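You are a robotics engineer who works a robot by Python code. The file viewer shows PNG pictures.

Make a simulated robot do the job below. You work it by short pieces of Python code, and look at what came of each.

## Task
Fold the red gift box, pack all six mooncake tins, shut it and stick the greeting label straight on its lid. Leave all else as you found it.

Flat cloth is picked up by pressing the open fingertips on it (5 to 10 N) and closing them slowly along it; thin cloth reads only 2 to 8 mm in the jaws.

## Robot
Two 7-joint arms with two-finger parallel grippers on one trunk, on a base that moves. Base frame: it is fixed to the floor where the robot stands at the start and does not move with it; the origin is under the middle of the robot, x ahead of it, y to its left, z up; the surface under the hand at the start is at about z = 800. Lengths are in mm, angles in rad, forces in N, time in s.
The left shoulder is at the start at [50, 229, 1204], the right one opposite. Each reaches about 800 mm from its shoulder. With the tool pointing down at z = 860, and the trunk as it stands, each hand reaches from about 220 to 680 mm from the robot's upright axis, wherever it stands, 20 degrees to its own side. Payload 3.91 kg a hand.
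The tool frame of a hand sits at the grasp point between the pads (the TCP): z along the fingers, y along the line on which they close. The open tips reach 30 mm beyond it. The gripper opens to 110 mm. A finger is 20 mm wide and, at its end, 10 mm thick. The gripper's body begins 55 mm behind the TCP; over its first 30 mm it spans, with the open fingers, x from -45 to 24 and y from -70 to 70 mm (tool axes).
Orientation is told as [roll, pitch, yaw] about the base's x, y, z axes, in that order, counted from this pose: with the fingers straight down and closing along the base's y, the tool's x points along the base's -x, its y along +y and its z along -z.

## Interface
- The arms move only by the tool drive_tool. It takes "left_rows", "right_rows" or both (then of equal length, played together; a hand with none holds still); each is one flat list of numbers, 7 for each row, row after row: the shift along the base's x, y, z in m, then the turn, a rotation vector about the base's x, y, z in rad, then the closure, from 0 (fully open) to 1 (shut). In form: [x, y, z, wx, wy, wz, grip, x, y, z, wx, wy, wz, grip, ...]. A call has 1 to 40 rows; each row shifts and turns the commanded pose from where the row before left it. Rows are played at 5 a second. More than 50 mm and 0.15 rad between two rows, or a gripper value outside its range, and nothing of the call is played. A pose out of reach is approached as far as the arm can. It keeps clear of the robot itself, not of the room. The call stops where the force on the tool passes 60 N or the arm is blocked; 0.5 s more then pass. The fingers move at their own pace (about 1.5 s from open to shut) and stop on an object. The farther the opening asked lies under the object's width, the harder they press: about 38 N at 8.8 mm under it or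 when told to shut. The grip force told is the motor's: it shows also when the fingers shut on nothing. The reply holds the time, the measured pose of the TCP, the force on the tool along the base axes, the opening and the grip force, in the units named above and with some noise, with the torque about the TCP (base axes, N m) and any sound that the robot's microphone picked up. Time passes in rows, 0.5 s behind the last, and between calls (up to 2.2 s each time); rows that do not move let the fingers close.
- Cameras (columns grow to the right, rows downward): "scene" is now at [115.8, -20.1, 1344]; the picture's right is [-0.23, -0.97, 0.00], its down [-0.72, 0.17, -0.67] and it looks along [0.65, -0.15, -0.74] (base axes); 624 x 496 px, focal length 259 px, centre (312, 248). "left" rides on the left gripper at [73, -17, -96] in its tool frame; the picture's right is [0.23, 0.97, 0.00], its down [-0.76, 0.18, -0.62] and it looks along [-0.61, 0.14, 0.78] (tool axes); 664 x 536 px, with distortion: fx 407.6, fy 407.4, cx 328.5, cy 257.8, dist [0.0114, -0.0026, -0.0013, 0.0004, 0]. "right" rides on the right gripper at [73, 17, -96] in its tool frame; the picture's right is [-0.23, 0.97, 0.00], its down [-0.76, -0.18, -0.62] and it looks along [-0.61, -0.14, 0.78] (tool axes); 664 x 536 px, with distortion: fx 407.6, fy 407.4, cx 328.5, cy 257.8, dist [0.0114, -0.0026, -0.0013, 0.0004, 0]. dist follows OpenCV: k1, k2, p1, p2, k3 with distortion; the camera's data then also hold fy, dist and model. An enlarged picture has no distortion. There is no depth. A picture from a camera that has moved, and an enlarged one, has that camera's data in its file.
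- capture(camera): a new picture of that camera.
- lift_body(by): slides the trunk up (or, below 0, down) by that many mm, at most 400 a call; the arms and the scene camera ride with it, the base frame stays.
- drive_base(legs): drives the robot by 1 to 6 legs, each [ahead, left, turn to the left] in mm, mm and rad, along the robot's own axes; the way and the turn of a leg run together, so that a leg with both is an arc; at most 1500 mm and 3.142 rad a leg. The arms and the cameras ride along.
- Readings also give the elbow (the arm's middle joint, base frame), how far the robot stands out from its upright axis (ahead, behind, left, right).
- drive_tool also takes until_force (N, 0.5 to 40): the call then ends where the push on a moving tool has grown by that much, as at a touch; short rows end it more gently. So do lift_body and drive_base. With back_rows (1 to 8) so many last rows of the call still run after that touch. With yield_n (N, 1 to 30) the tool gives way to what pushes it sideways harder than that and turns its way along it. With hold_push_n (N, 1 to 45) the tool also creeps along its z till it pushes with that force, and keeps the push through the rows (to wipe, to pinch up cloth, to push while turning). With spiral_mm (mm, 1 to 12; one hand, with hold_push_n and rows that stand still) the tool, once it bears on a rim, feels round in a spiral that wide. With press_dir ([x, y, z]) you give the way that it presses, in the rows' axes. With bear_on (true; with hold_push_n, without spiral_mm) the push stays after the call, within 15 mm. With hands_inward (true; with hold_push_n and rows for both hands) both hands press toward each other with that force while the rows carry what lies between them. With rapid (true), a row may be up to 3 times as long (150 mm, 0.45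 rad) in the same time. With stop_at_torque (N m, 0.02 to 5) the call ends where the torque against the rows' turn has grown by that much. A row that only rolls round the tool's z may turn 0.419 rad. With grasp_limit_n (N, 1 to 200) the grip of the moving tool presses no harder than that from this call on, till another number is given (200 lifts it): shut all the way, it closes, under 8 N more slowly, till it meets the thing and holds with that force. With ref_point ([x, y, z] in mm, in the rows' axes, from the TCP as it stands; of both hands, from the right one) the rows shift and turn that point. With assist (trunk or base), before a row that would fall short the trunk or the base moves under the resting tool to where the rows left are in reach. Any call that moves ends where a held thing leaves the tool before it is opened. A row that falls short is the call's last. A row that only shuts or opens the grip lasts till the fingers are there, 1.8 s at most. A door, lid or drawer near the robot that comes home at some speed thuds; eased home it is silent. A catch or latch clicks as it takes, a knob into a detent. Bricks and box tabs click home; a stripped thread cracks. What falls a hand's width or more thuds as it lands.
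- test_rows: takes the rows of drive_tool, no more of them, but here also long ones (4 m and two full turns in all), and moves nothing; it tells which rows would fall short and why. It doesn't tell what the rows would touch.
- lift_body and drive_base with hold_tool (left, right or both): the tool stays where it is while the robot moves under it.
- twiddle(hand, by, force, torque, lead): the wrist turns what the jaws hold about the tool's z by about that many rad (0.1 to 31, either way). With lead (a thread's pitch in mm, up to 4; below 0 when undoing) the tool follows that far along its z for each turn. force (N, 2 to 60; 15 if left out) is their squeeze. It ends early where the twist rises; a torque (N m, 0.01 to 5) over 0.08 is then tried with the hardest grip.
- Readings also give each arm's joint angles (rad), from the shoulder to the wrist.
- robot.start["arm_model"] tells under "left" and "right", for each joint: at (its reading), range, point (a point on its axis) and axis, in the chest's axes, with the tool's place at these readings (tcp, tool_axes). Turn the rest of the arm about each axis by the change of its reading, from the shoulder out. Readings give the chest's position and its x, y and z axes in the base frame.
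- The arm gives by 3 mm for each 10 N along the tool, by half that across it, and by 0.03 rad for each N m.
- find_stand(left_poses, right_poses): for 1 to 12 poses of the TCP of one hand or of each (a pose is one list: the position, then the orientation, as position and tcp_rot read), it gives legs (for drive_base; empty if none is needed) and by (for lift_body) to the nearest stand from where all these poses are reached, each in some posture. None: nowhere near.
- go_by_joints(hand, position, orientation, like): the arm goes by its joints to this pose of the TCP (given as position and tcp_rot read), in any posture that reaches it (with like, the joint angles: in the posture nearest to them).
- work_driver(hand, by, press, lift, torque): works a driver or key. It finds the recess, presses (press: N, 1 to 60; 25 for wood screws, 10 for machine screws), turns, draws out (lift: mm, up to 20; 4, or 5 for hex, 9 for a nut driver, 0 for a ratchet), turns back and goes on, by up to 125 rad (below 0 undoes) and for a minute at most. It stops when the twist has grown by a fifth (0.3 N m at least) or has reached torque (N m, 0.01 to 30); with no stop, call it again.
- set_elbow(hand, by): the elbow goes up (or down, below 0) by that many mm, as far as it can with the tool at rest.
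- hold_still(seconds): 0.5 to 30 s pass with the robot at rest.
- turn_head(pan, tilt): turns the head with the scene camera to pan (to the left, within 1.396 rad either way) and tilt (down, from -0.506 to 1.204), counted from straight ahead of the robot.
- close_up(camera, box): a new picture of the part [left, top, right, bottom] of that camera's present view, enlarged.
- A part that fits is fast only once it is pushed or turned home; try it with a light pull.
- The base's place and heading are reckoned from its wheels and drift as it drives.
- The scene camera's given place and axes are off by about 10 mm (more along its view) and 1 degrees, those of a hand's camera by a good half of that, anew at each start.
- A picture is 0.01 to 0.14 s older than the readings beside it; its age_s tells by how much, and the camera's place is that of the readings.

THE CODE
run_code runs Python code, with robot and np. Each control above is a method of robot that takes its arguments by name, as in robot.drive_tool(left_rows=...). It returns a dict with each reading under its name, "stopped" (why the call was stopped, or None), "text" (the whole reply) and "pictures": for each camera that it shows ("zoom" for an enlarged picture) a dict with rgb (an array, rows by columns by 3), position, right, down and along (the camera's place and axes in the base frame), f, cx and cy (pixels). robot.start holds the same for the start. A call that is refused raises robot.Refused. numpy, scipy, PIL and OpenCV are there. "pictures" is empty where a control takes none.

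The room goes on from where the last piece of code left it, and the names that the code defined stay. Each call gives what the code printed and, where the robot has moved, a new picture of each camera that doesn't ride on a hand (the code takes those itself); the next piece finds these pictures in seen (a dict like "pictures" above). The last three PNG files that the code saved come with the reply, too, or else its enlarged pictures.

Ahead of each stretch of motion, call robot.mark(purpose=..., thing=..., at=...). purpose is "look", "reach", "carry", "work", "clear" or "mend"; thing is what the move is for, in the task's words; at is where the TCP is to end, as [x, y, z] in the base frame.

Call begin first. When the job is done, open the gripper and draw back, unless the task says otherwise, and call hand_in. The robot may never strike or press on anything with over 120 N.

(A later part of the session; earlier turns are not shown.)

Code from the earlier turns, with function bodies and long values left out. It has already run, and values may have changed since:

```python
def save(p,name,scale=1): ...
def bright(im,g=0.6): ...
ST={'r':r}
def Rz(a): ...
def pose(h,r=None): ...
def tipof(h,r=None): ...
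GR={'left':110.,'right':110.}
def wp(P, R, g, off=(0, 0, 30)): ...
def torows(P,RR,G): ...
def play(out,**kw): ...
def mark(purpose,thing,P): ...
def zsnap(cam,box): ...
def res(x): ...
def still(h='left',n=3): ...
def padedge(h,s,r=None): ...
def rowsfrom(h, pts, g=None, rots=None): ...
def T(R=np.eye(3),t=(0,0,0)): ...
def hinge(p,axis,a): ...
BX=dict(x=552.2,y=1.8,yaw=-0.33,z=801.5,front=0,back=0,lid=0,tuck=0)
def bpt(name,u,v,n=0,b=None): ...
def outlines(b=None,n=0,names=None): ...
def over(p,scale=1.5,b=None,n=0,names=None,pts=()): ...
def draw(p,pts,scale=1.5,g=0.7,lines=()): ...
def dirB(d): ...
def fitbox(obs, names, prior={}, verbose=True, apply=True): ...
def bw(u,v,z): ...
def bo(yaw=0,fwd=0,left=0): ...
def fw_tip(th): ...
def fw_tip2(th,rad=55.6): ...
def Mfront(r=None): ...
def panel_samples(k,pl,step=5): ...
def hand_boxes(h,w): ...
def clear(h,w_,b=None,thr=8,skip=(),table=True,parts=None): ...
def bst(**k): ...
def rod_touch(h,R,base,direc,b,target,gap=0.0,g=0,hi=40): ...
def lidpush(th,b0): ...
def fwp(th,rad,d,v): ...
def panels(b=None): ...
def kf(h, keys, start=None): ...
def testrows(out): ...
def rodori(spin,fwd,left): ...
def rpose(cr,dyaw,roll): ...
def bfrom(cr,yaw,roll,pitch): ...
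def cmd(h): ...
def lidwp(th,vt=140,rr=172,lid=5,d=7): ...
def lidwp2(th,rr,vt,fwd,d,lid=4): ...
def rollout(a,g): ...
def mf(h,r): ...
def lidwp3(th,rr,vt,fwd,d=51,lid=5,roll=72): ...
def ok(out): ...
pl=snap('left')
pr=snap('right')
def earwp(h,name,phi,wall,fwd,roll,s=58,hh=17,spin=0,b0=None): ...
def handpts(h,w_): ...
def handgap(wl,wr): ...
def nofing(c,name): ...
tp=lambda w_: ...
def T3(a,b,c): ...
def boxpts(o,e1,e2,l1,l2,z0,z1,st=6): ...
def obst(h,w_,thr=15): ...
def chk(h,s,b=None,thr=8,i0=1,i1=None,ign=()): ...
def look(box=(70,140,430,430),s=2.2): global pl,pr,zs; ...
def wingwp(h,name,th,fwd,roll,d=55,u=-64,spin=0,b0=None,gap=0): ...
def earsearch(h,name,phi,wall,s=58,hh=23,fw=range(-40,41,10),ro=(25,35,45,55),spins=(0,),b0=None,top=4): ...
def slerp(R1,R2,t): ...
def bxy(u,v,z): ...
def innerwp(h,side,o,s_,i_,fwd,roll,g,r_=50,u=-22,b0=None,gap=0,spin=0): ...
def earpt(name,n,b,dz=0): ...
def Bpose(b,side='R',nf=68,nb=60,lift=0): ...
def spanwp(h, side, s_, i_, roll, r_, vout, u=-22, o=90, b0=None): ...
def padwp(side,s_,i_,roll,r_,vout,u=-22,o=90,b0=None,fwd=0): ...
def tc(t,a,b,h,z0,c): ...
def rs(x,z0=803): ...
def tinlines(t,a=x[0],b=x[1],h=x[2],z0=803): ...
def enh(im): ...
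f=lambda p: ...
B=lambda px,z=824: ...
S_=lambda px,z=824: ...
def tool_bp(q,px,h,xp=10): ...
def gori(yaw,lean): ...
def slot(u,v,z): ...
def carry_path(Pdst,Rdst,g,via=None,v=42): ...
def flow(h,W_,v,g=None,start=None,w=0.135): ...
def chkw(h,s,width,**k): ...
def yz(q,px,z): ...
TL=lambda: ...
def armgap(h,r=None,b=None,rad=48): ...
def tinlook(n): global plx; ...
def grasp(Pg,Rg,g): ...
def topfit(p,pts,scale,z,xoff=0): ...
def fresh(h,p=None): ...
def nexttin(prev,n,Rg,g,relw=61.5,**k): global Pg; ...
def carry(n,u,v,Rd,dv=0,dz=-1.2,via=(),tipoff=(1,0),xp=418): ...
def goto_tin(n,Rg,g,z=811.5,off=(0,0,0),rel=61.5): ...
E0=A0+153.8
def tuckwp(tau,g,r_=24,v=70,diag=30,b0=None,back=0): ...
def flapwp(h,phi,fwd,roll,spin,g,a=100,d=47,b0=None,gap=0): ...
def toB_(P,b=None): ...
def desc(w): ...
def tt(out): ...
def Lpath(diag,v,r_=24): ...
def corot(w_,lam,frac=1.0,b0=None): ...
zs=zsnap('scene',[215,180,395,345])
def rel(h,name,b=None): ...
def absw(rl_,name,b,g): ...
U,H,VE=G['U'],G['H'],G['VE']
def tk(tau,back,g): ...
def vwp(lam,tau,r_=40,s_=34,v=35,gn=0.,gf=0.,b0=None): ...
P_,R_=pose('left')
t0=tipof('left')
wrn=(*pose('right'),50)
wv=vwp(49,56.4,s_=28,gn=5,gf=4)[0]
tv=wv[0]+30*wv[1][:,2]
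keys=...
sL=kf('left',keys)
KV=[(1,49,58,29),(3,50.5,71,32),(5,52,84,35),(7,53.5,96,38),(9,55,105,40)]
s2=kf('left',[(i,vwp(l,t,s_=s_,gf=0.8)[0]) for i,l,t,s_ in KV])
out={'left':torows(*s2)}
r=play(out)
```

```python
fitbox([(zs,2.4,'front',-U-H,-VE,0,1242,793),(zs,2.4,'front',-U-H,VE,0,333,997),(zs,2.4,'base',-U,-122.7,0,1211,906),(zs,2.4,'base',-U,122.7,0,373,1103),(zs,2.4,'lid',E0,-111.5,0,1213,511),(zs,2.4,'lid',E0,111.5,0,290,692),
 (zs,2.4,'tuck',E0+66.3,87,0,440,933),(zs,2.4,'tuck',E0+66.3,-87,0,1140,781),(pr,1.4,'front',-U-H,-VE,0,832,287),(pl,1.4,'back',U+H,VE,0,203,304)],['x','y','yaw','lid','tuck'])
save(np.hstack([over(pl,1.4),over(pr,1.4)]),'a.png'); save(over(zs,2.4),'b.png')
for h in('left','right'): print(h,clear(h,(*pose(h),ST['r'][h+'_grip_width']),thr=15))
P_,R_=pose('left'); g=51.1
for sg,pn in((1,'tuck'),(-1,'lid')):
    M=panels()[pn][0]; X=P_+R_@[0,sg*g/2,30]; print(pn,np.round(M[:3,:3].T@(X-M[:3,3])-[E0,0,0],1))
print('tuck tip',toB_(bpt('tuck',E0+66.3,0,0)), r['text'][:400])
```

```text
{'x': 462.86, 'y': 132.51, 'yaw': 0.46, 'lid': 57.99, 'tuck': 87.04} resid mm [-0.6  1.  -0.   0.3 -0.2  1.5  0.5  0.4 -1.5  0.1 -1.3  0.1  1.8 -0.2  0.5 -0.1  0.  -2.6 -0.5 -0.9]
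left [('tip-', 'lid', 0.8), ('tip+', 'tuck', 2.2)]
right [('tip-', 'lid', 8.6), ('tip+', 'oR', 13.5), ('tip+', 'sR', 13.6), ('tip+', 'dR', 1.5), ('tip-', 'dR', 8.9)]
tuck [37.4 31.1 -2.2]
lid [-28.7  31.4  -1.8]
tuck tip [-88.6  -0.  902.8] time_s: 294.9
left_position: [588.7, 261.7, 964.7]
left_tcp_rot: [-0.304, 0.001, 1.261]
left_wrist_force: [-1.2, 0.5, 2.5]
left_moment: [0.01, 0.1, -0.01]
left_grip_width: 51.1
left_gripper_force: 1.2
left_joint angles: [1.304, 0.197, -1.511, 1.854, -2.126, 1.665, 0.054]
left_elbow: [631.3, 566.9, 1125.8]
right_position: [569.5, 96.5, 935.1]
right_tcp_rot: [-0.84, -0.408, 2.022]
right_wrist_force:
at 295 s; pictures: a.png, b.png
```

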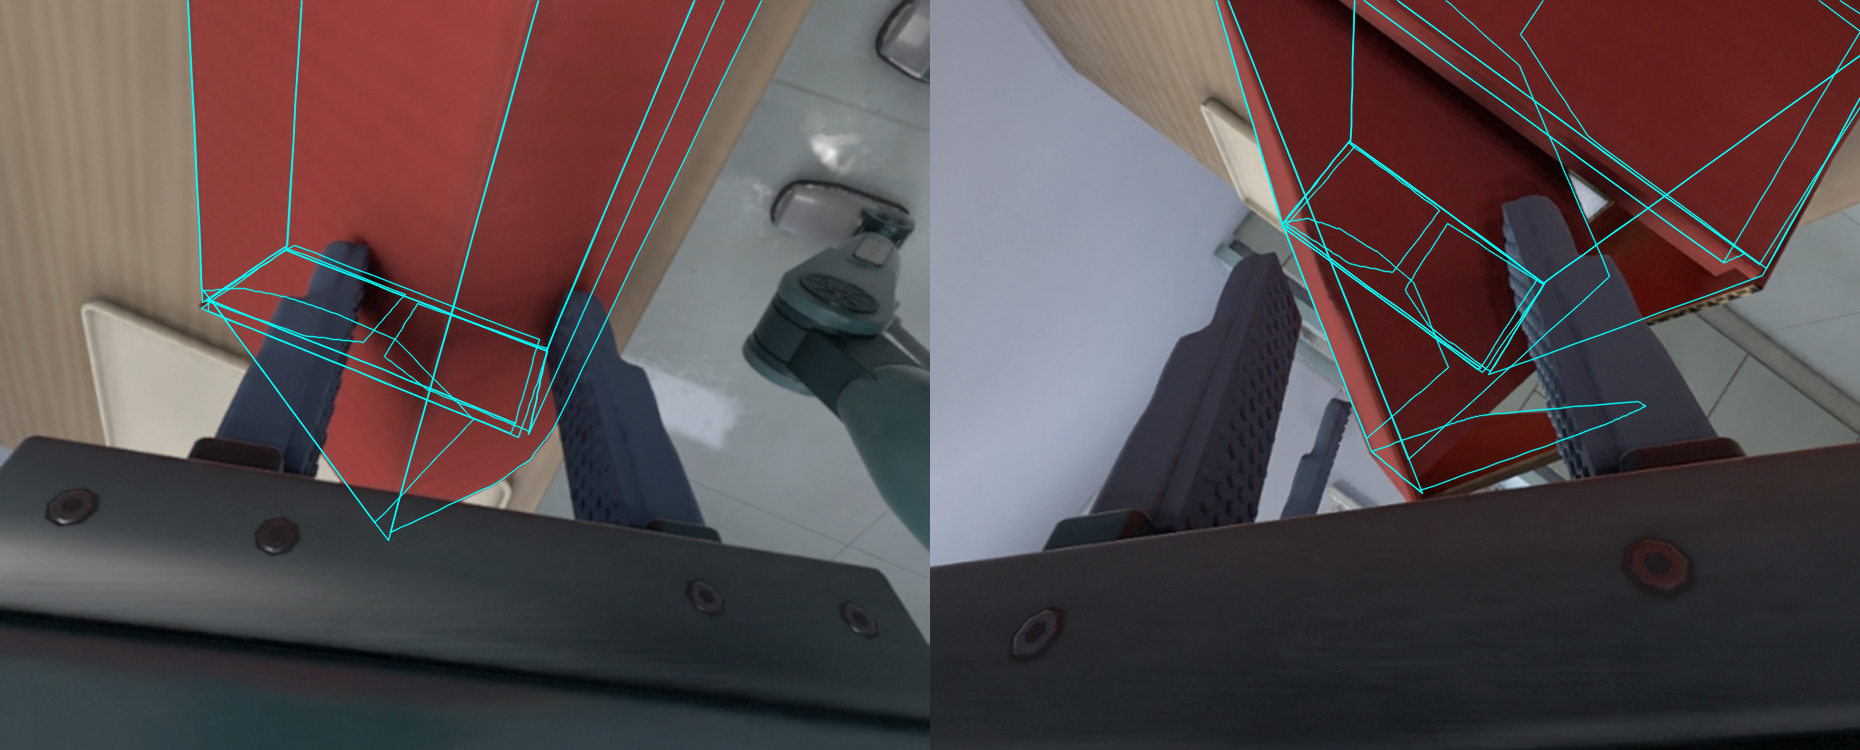

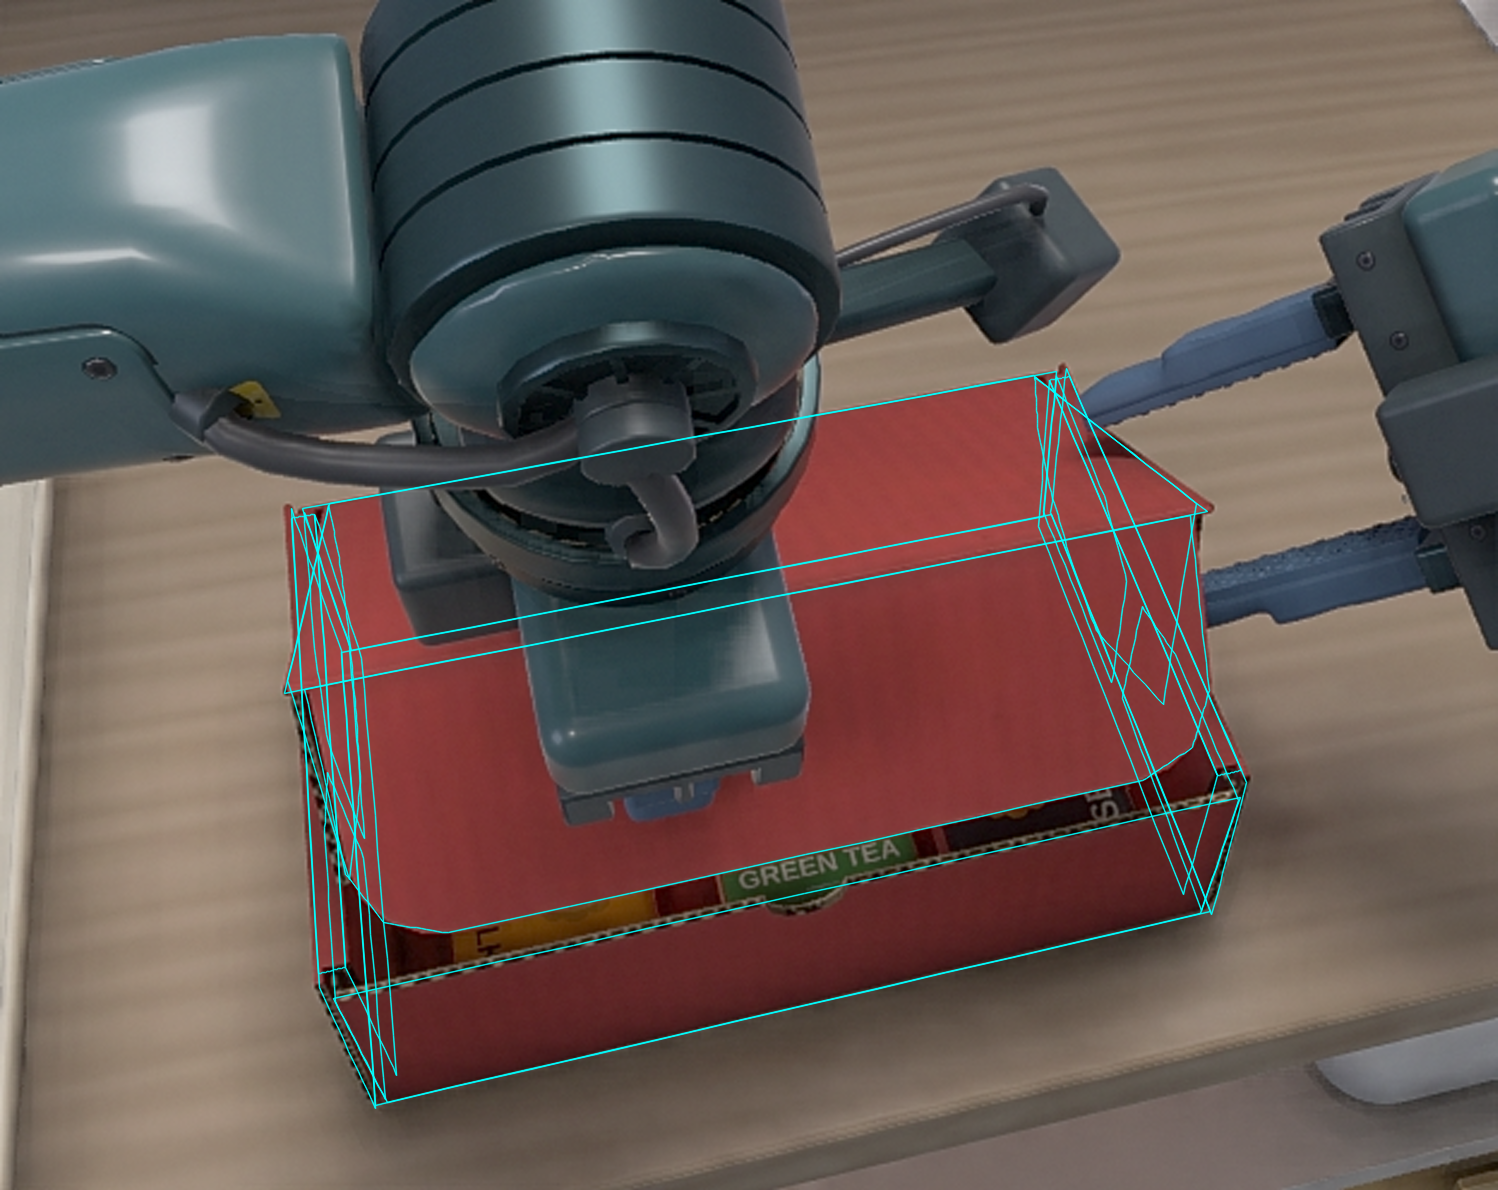

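```python
VG=dict(r_=37.4,s_=28.7,v=31.2,gn=1.0,gf=0.6)
w_=vwp(58,87,**VG)[0]; print(desc(w_), desc((*pose('left'),51.1)))
GR['left']=50.5
def vk(l,t,sq=1.0):
    w_=vwp(l,t,**VG)[0]; return (w_[0],w_[1],w_[2]-sq)
s2=kf('left',[(1,vk(58.3,91,1.2)),(3,vk(59,99,1.2)),(5,vk(60,106,1.2))])
out={'left':torows(*s2)}; testrows(out); assert ok(out); print(np.round(s2[2],1),desc(vk(60,106)))
mark('work','gift box tuck flap',s2[0][-1])
r=play(out); print(fresh('left'),fresh('right'))
BX.update(lid=60,tuck=106)
look((205,190,385,350),2.4)
```

```text
tip [413. 163. 935.] z [ 0.3   0.   -0.95] y [-0.95 -0.01 -0.3 ] g 51 wrist [ 347.  163. 1145.] tip [413. 163. 935.] z [ 0.3   0.   -0.95] y [-0.95 -0.01 -0.3 ] g 51 wrist [ 347.  163. 1145.]
left 5 rows; max step 2.4 0.05
every row is in reach
[50.5 48.3 46.8 45.2 43.8 42.3] tip [417. 163. 928.] z [ 0.52  0.   -0.85] y [-0.85 -0.01 -0.52] g 42 wrist [ 302.  162. 1116.]
t 296.5 stopped: None trunk [-428.0, 75.0] []
  left tip [418.5 165.1 928.7] rpy [-31.3  -0.2  90.6] F [-0.5  0.3  2. ] M [-0.01  0.02 -0.02] w 43.2 gf 4.0
  right tip [450.2  22.  916.5] rpy [-48.  -23.4 134.4] F [ 0.  -1.9 -0.9] M [-0.1  -0.02  0.02] w 50.6 gf 0.5
[-1.3  0.1 -0.5] [-0.7  1.4  0.2]
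at 297 s; pictures: scene, a.png, b.png
```

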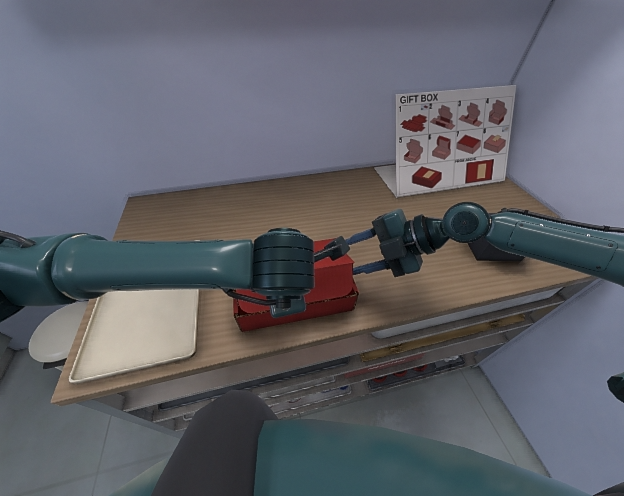

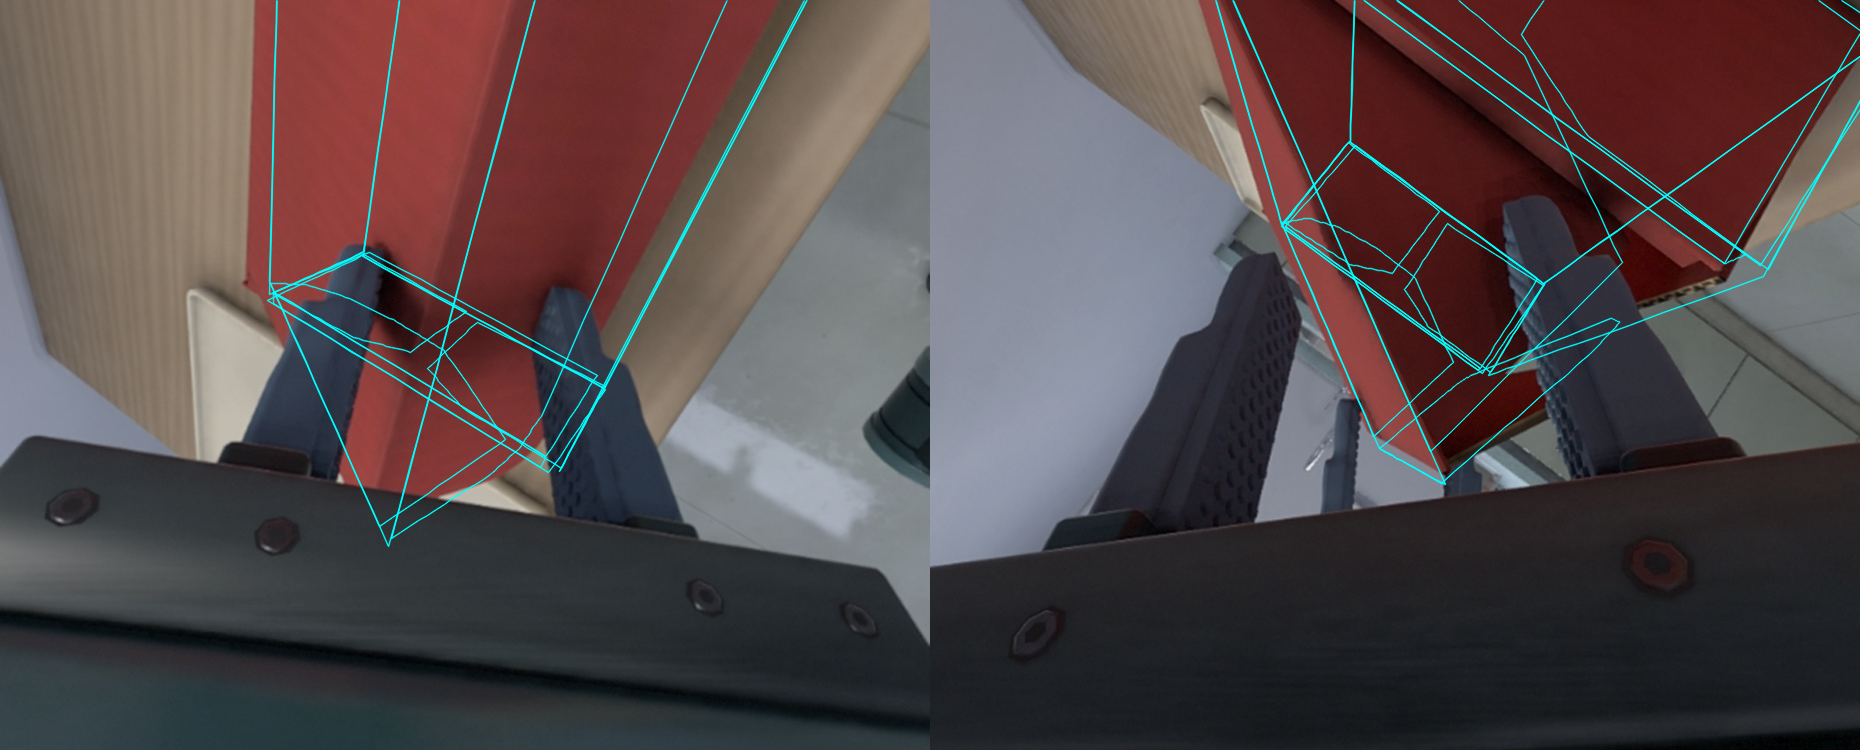

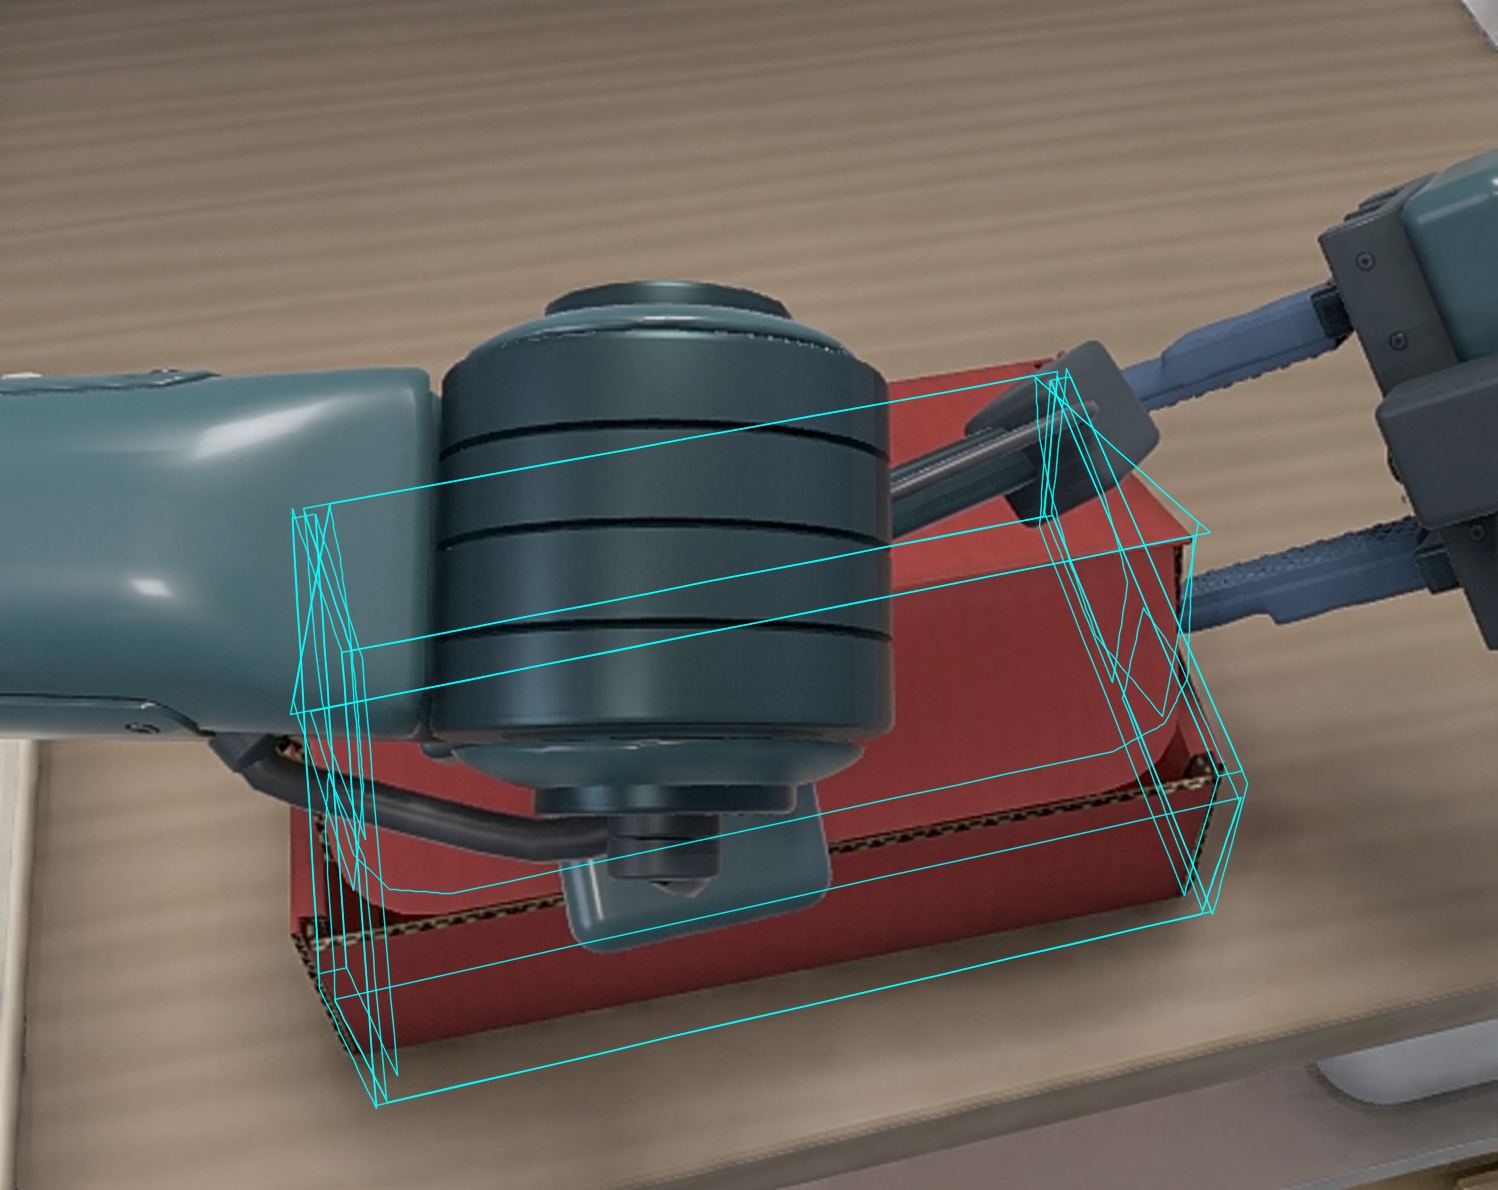

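```python
fitbox([(zs,2.4,'front',-U-H,-VE,0,1213,778),(zs,2.4,'front',-U-H,VE,0,309,946),(zs,2.4,'base',-U,-122.7,0,1184,896),(zs,2.4,'base',-U,122.7,0,351,1053),(zs,2.4,'lid',E0,-111.5,0,1192,538),
 (zs,2.4,'tuck',E0+66.3,87,0,418,915),(zs,2.4,'tuck',E0+66.3,-87,0,1115,790),(pr,1.4,'front',-U-H,-VE,0,795,281),(pl,1.4,'back',U+H,VE,0,247,282),(pr,1.4,'lid',E0,-111.5,0,517,476)],['x','y','yaw','lid','tuck'])
save(np.hstack([over(pl,1.4),over(pr,1.4)]),'a.png')
z1=zsnap('scene',[315,270,370,315]); z2=zsnap('scene',[228,295,283,340]); z3=zsnap('right',[400,100,640,300])
save(np.hstack([bright(z1['rgb'],0.7) if False else z1['rgb'],z2['rgb']]),'b.png',1.5); save(bright(z3['rgb'],0.6) if False else (255*(z3['rgb']/255.)**0.6).astype(np.uint8),'c.png',1.6)
P_,R_=pose('left'); g=43.2
for sg,pn in((1,'tuck'),(-1,'lid')):
    M=panels()[pn][0]; X=P_+R_@[0,sg*g/2,30]; print(pn,np.round(M[:3,:3].T@(X-M[:3,3])-[E0,0,0],1))
print('tuck tip',toB_(bpt('tuck',E0+66.3,0,0)))
for h in('left','right'): print(h,clear(h,(*pose(h),ST['r'][h+'_grip_width']),thr=15))
```

```text
{'x': 472.76, 'y': 134.83, 'yaw': -2.09, 'lid': 61.44, 'tuck': 86.12} resid mm [ 0.   2.4 -0.6  0.6  0.9  1.9  0.1  1.3 -1.6 -0.7  1.7  0.  -1.1  0.9  0.6 -2.2 -0.3 -1.8 -2.  -3.2]
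tuck [37.7 27.4  0.4]
lid [-19.2  29.1   0.1]
tuck tip [-91.    0.  893.2]
left [('tip-', 'lid', -1.2), ('fin-', 'lid', 11.4), ('tip+', 'tuck', -0.6), ('tip-', 'tuck', 8.0), ('fin-', 'tuck', 11.4)]
right [('tip-', 'lid', 11.4), ('tip+', 'oR', 14.3), ('tip+', 'sR', 14.2), ('tip+', 'dR', 4.1), ('tip-', 'dR', 11.4)]
at 297 s; pictures: a.png, b.png, c.png
```

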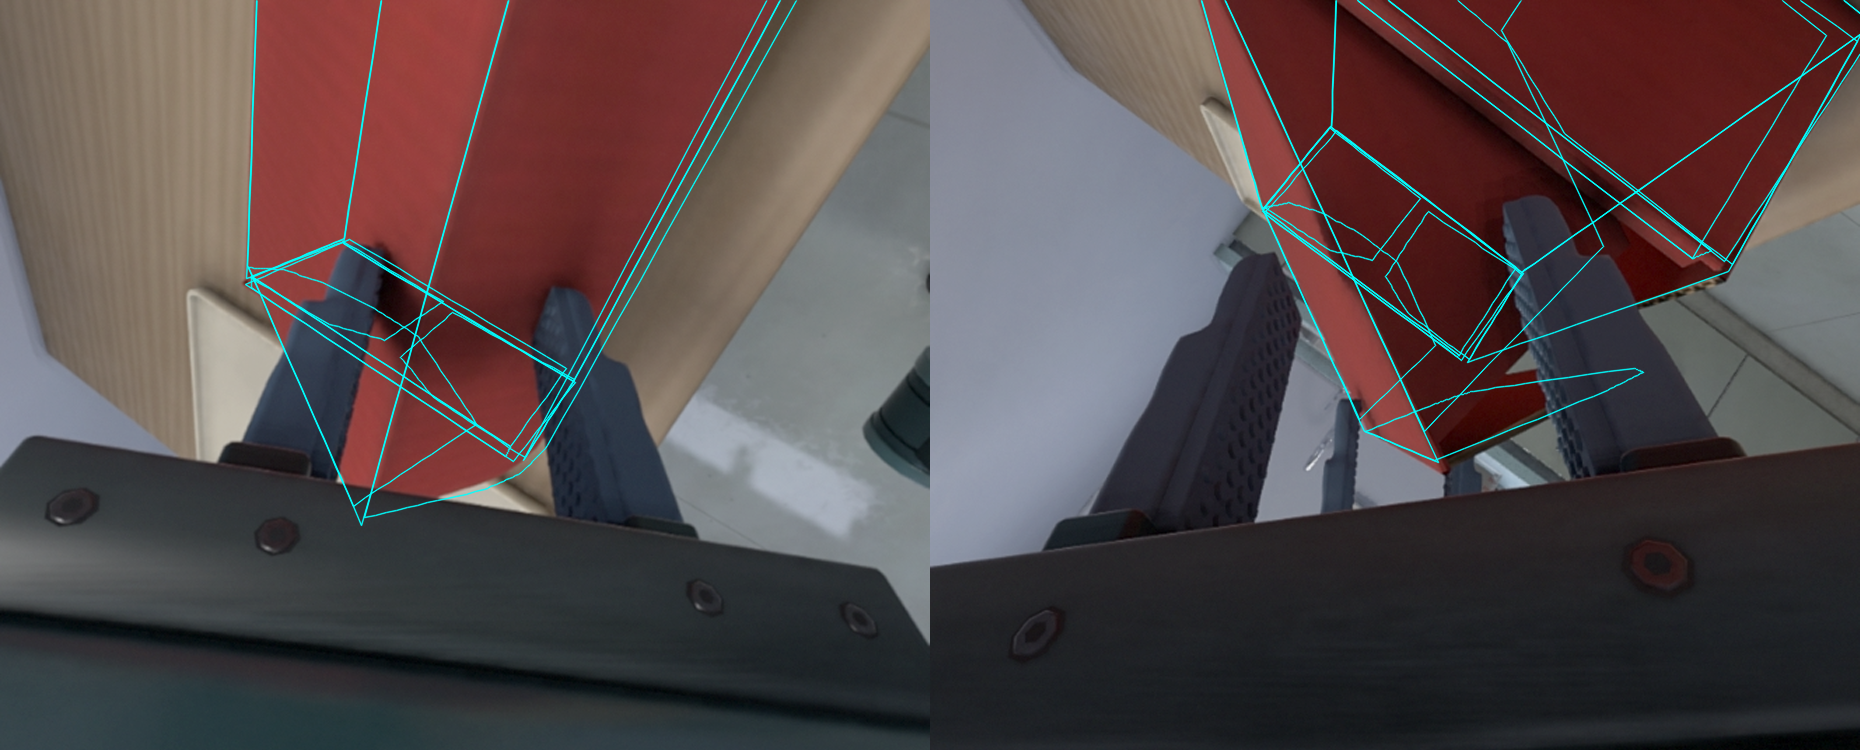

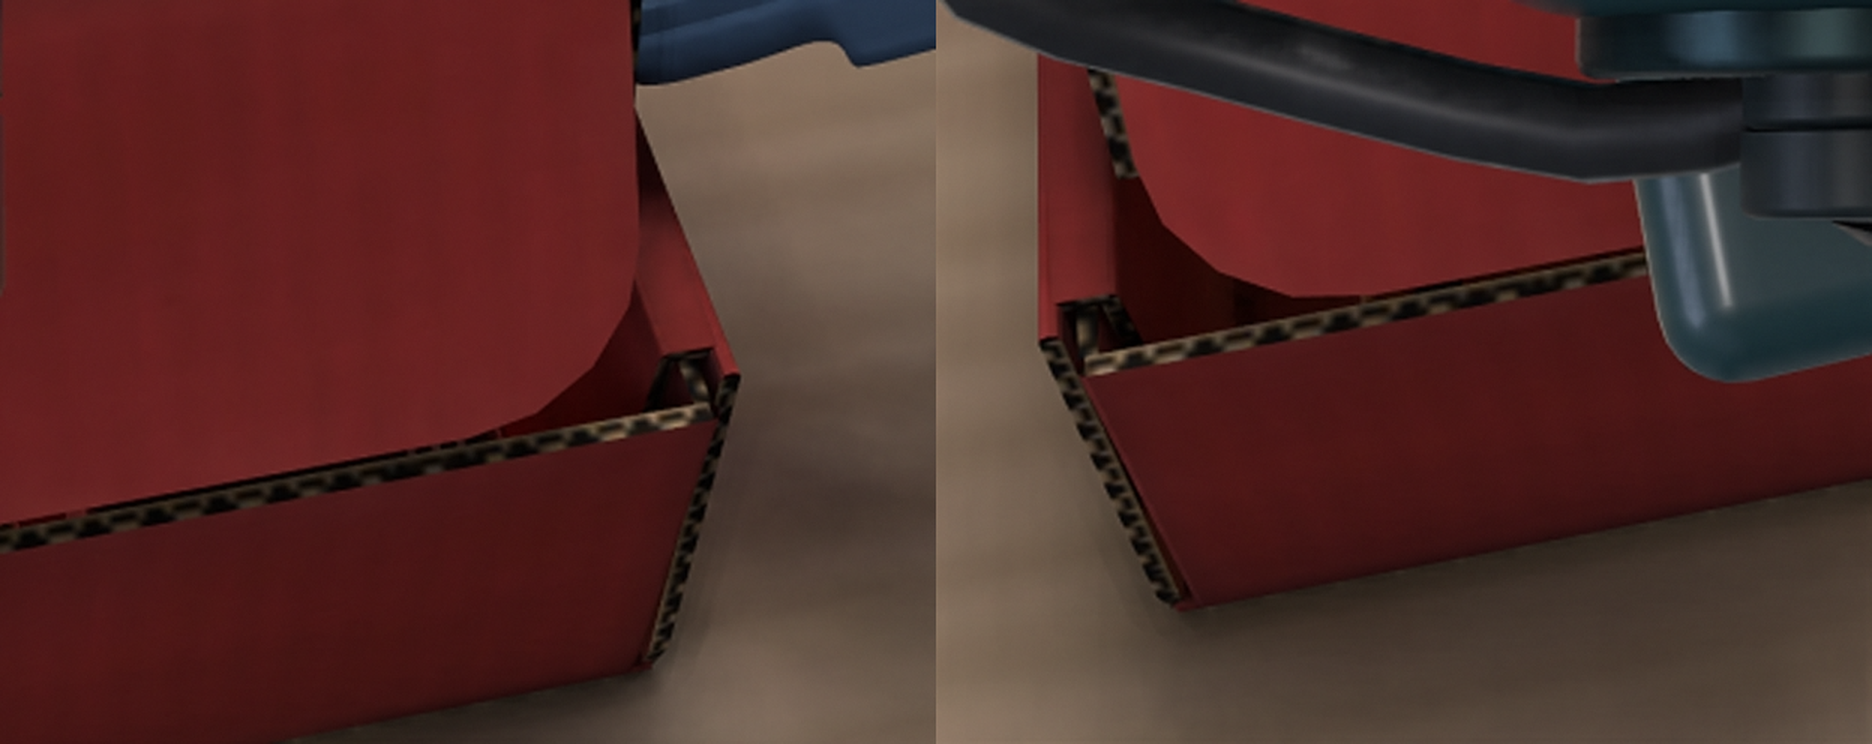

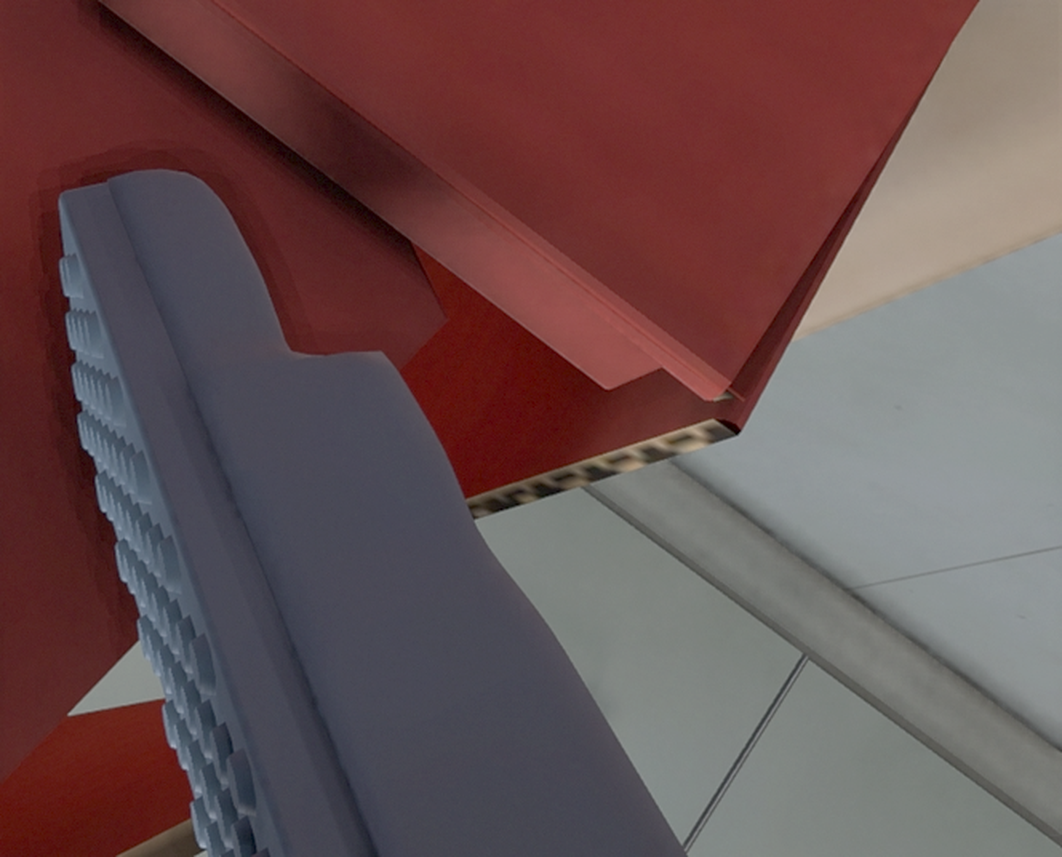

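```python
v1=122.7+72.6+0.4
fitbox([(z1,1.5,'front',-U-H,-VE,0,712,412),(z1,1.5,'oR',-U-1,-v1,0,733,377),(z1,1.5,'base',-U,-122.7,0,648,664),(z2,1.5,'front',-U-H,VE,0,152,368),(z2,1.5,'oL',-U-1,v1,0,112,344),(z2,1.5,'base',-U,122.7,0,244,605),
 (zs,2.4,'lid',E0,-111.5,0,1190,540),(z2,1.5,'tuck',E0+66.3,87,-1.2,415,298),(z1,1.5,'tuck',E0+66.3,-87,-1.2,465,440),(z3,1.6,'front',-U-H,-VE,0,727,426),(z3,1.6,'oR',-U-1,-v1,0,726,397),(pl,1.4,'back',U+H,VE,0,247,282),(pr,1.4,'lid',E0,-111.5,-1,517,476)],['x','y','yaw','lid','tuck','front'])
P_,R_=pose('left'); g=43.2
for sg,pn in((1,'tuck'),(-1,'lid')):
    M=panels()[pn][0]; X=P_+R_@[0,sg*g/2,30]; print(pn,np.round(M[:3,:3].T@(X-M[:3,3])-[E0,0,0],1))
print('tuck tip',toB_(bpt('tuck',E0+66.3,0,0)),toB_(bpt('front',-U-H,0,0)))
wlL=(*pose('left'),43)
for fwd,roll in((-8,25),(-12,30),(-12,38)):
    Rb=Rz(BX['yaw'])@rodori(90,fwd,roll)
    Pb=rod_touch('right',Rb,bxy(90,15,855),Rz(BX['yaw'])@np.array([1.,0,0]),BX,['back'])
    wb=wp(Pb,Rb,0); print(fwd,roll,desc(wb),clear('right',wb,thr=15),handgap(wlL,wb))
    t0=tipof('right'); R0r=pose('right')[1]
    keys=[(2,wp(t0+[4,-22,8],R0r,46)),(6,wp((530,-12,912),slerp(R0r,Rb,0.5),20)),(9,wp((582,55,885),slerp(R0r,Rb,0.9),2)),(12,wp(Pb+[12,-18,3],Rb,0)),(14,wb)]
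    sR=kf('right',keys); chk('right',sR,thr=7,i0=2,i1=13); testrows({'right':torows(*sR)})
```

```text
{'x': 472.68, 'y': 134.8, 'yaw': -1.92, 'lid': 62.17, 'tuck': 90.15, 'front': 86.96} resid mm [ 0.1  0.7 -0.2  1.8  1.2  2.  -1.4  0.  -0.2  0.5 -0.6  1.4 -0.9  0.4 -0.8 -0.4  1.5 -0.5  0.8 -2.3  0.6 -2.2  0.  -1.4 -1.3 -3.7]
tuck [35.6 27.7 -2.6]
lid [-19.3  29.2  -1.6]
tuck tip [-87.2  -0.  888.6] [-82.8   0.  874. ]
-8 25 tip [563. 147. 855.] z [-0.13  0.42 -0.9 ] y [-0.99 -0.03  0.13] g 0 wrist [ 591.   54. 1052.] [('tip+', 'back', 0.1), ('fin+', 'back', 0.2), ('tip-', 'back', 10.0), ('fin-', 'back', 13.3), ('tip+', 'lid', 2.0), ('fin+', 'lid', -0.3), ('tip-', 'lid', 11.9), ('fin-', 'lid', 13.3)] 66.0
right 14 rows; max step 38.3 0.128
every row is in reach
-12 30 tip [564. 147. 855.] z [-0.19  0.5  -0.85] y [-0.98 -0.07  0.18] g 0 wrist [ 606.   38. 1041.] [('tip+', 'back', 1.0), ('fin+', 'back', 0.1), ('tip-', 'back', 10.7), ('tip+', 'lid', 3.7), ('fin+', 'lid', 0.2), ('tip-', 'lid', 13.6)] 77.0
right 14 rows; max step 38.2 0.13
every row is in reach
-12 38 tip [564. 147. 855.] z [-0.19  0.61 -0.77] y [-0.98 -0.1   0.16] g 0 wrist [ 605.   13. 1025.] [('tip+', 'back', 0.8), ('fin+', 'back', 0.0), ('tip-', 'back', 10.6), ('tip+', 'lid', 3.5), ('fin+', 'lid', -0.0), ('tip-', 'lid', 13.4)] 83.0
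right 14 rows; max step 37.7 0.126
every row is in reach
at 297 s; pictures: scene
```

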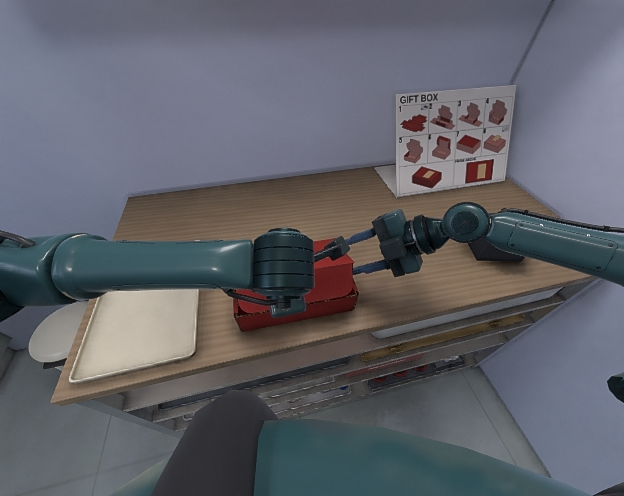

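```python
Rb=Rz(BX['yaw'])@rodori(90,-13,35)
Pb=rod_touch('right',Rb,bxy(90,20,859),Rz(BX['yaw'])@np.array([1.,0,0]),BX,['back'],gap=-0.3)
wb=wp(Pb,Rb,0); print(desc(wb),clear('right',wb,thr=10))
keys=[(2,wp(t0+[4,-22,8],R0r,46)),(6,wp((530,-12,912),slerp(R0r,Rb,0.5),20)),(9,wp((582,55,887),slerp(R0r,Rb,0.9),0)),(12,wp(Pb+[13,-14,3],Rb,0)),(14,wp(Pb+[3,0,0],Rb,0)),(15,wb)]
sR=kf('right',keys); chk('right',sR,thr=7,i0=2,i1=13); out={'right':torows(*sR)}; testrows(out); assert ok(out)
mark('mend','gift box rear wall, to keep the box from sliding',sR[0][-1])
r=play(out); print(fresh('left'),fresh('right'))
look((205,190,385,350),2.4)
```

```text
tip [563. 152. 859.] z [-0.21  0.57 -0.8 ] y [-0.98 -0.1   0.18] g 0 wrist [ 608.   27. 1035.] [('tip+', 'back', -0.2), ('fin+', 'back', 0.8), ('tip-', 'back', 9.4), ('tip+', 'lid', 1.7), ('fin+', 'lid', 1.3)]
right 15 rows; max step 37.5 0.129
every row is in reach
t 299.9 stopped: None trunk [-428.0, 75.0] []
  left tip [418.  165.  928.8] rpy [-31.3  -0.2  90.5] F [-1.1  1.2  2.6] M [ 0.03  0.04 -0.07] w 42.9 gf 3.7
  right tip [565.  150.7 858.2] rpy [ 12.4 -35.1  88.1] F [-0.3  0.2  0. ] M [ 0.03 -0.04  0.  ] w 0.0 gf 27.1
[-1.  -1.  -0.1] [0.9 0.5 2.1]
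at 300 s; pictures: scene, a.png, b.png
```

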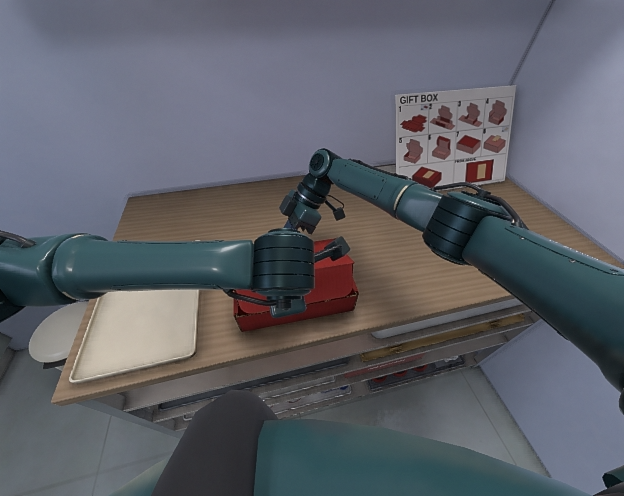

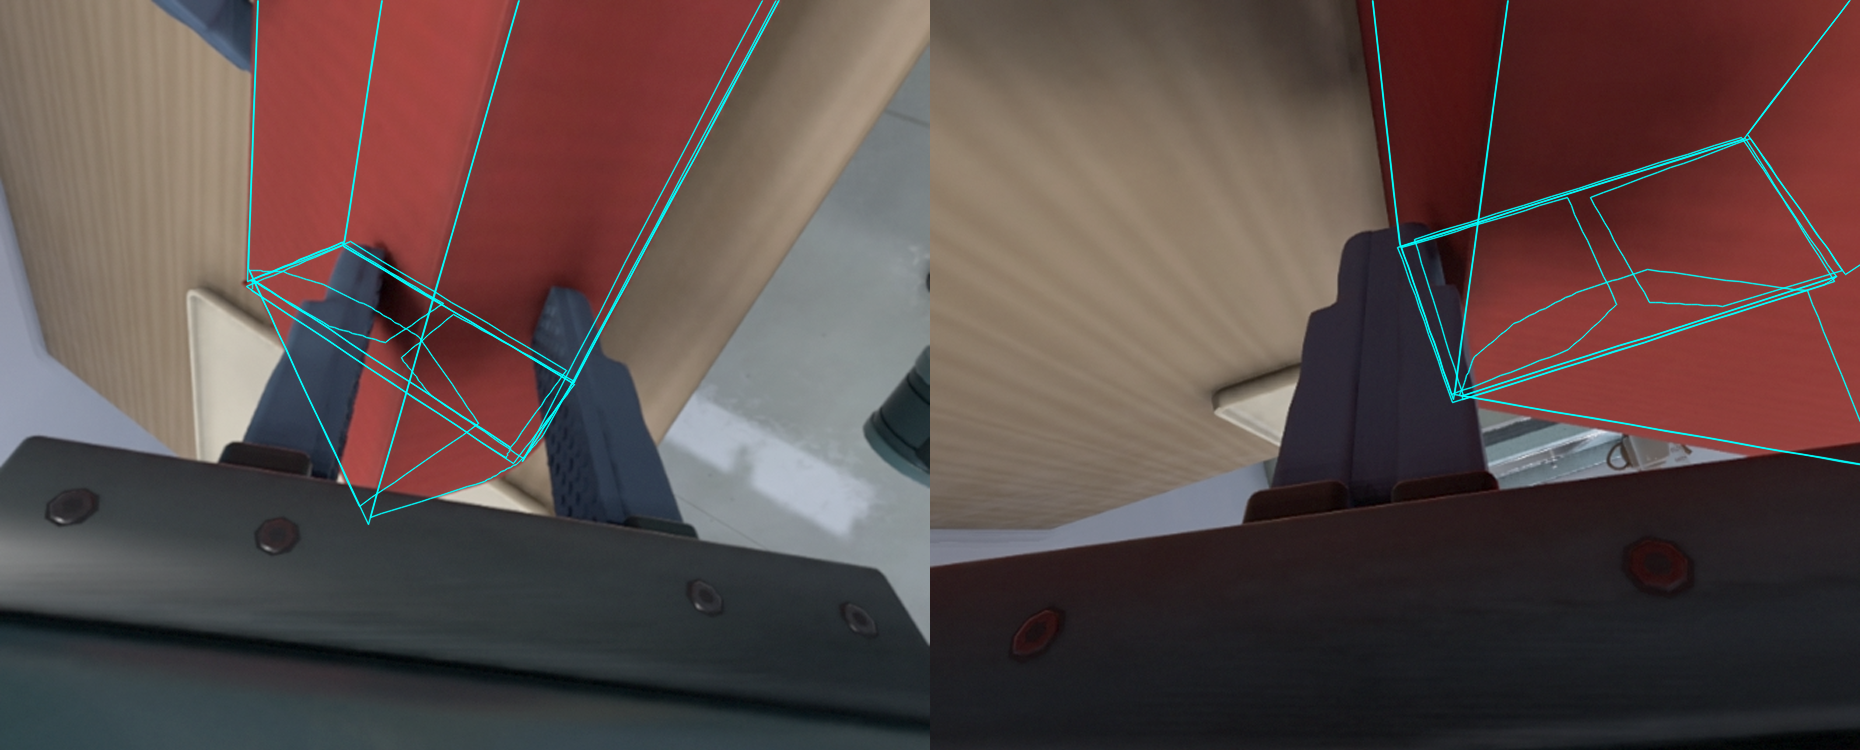

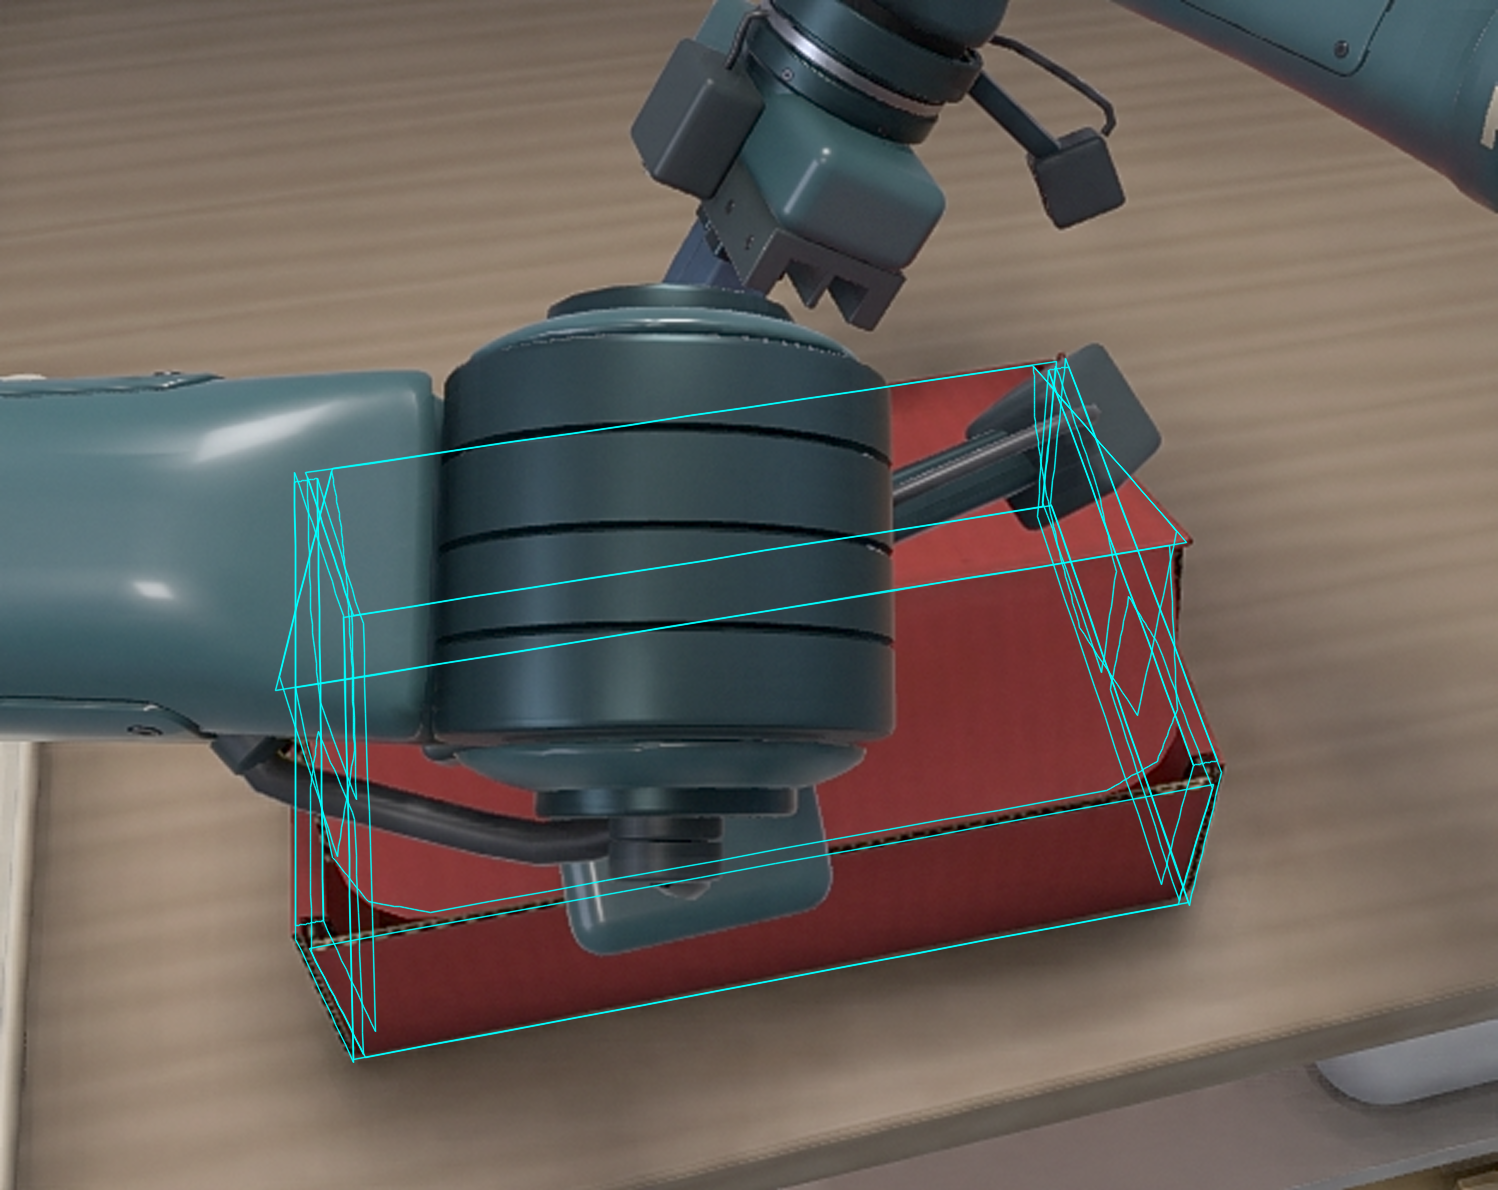

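```python
dn=bpt('tuck',E0+35.6,28,-2.6,bst(tuck=105,lid=62))-bpt('tuck',E0+35.6,28,-2.6); print(dn)
dn=dn*(1+1.5/np.linalg.norm(dn))
Pl,Rl=pose('left'); Pr,Rr=pose('right'); gl=GR['left']
sl=kf('left',[(1,(Pl+dn*0.1,Rl,gl)),(3,(Pl+dn*0.6,Rl,gl)),(5,(Pl+dn,Rl,gl))]); sr=kf('right',[(2,(Pr+[-3,0,0],Rr,0)),(5,(Pr+[-4.5,0,0],Rr,0))])
out={'left':torows(*sl),'right':torows(*sr)}
mark('work','gift box tuck flap',sl[0][-1])
r=play(out); print(fresh('left'),fresh('right'))
BX.update(lid=62,tuck=105)
look((205,190,385,350),2.4)
```

```text
[ 8.477 -0.284 -3.456]
t 301.4 stopped: None trunk [-428.0, 75.0] []
  left tip [425.8 163.6 924.7] rpy [-30.9   0.1  90.3] F [-4.5 -1.   3.9] M [-0.04  0.18 -0.08] w 42.3 gf 1.0
  right tip [563.4 150.8 859.8] rpy [ 11.9 -35.3  88.2] F [ 7.6  1.5 -0.2] M [ 0.02 -0.19 -0.12] w 0.0 gf 26.1
[-0.8  0.   0.4] [-1.   0.4  1.1]
at 301 s; pictures: scene, a.png, b.png
```

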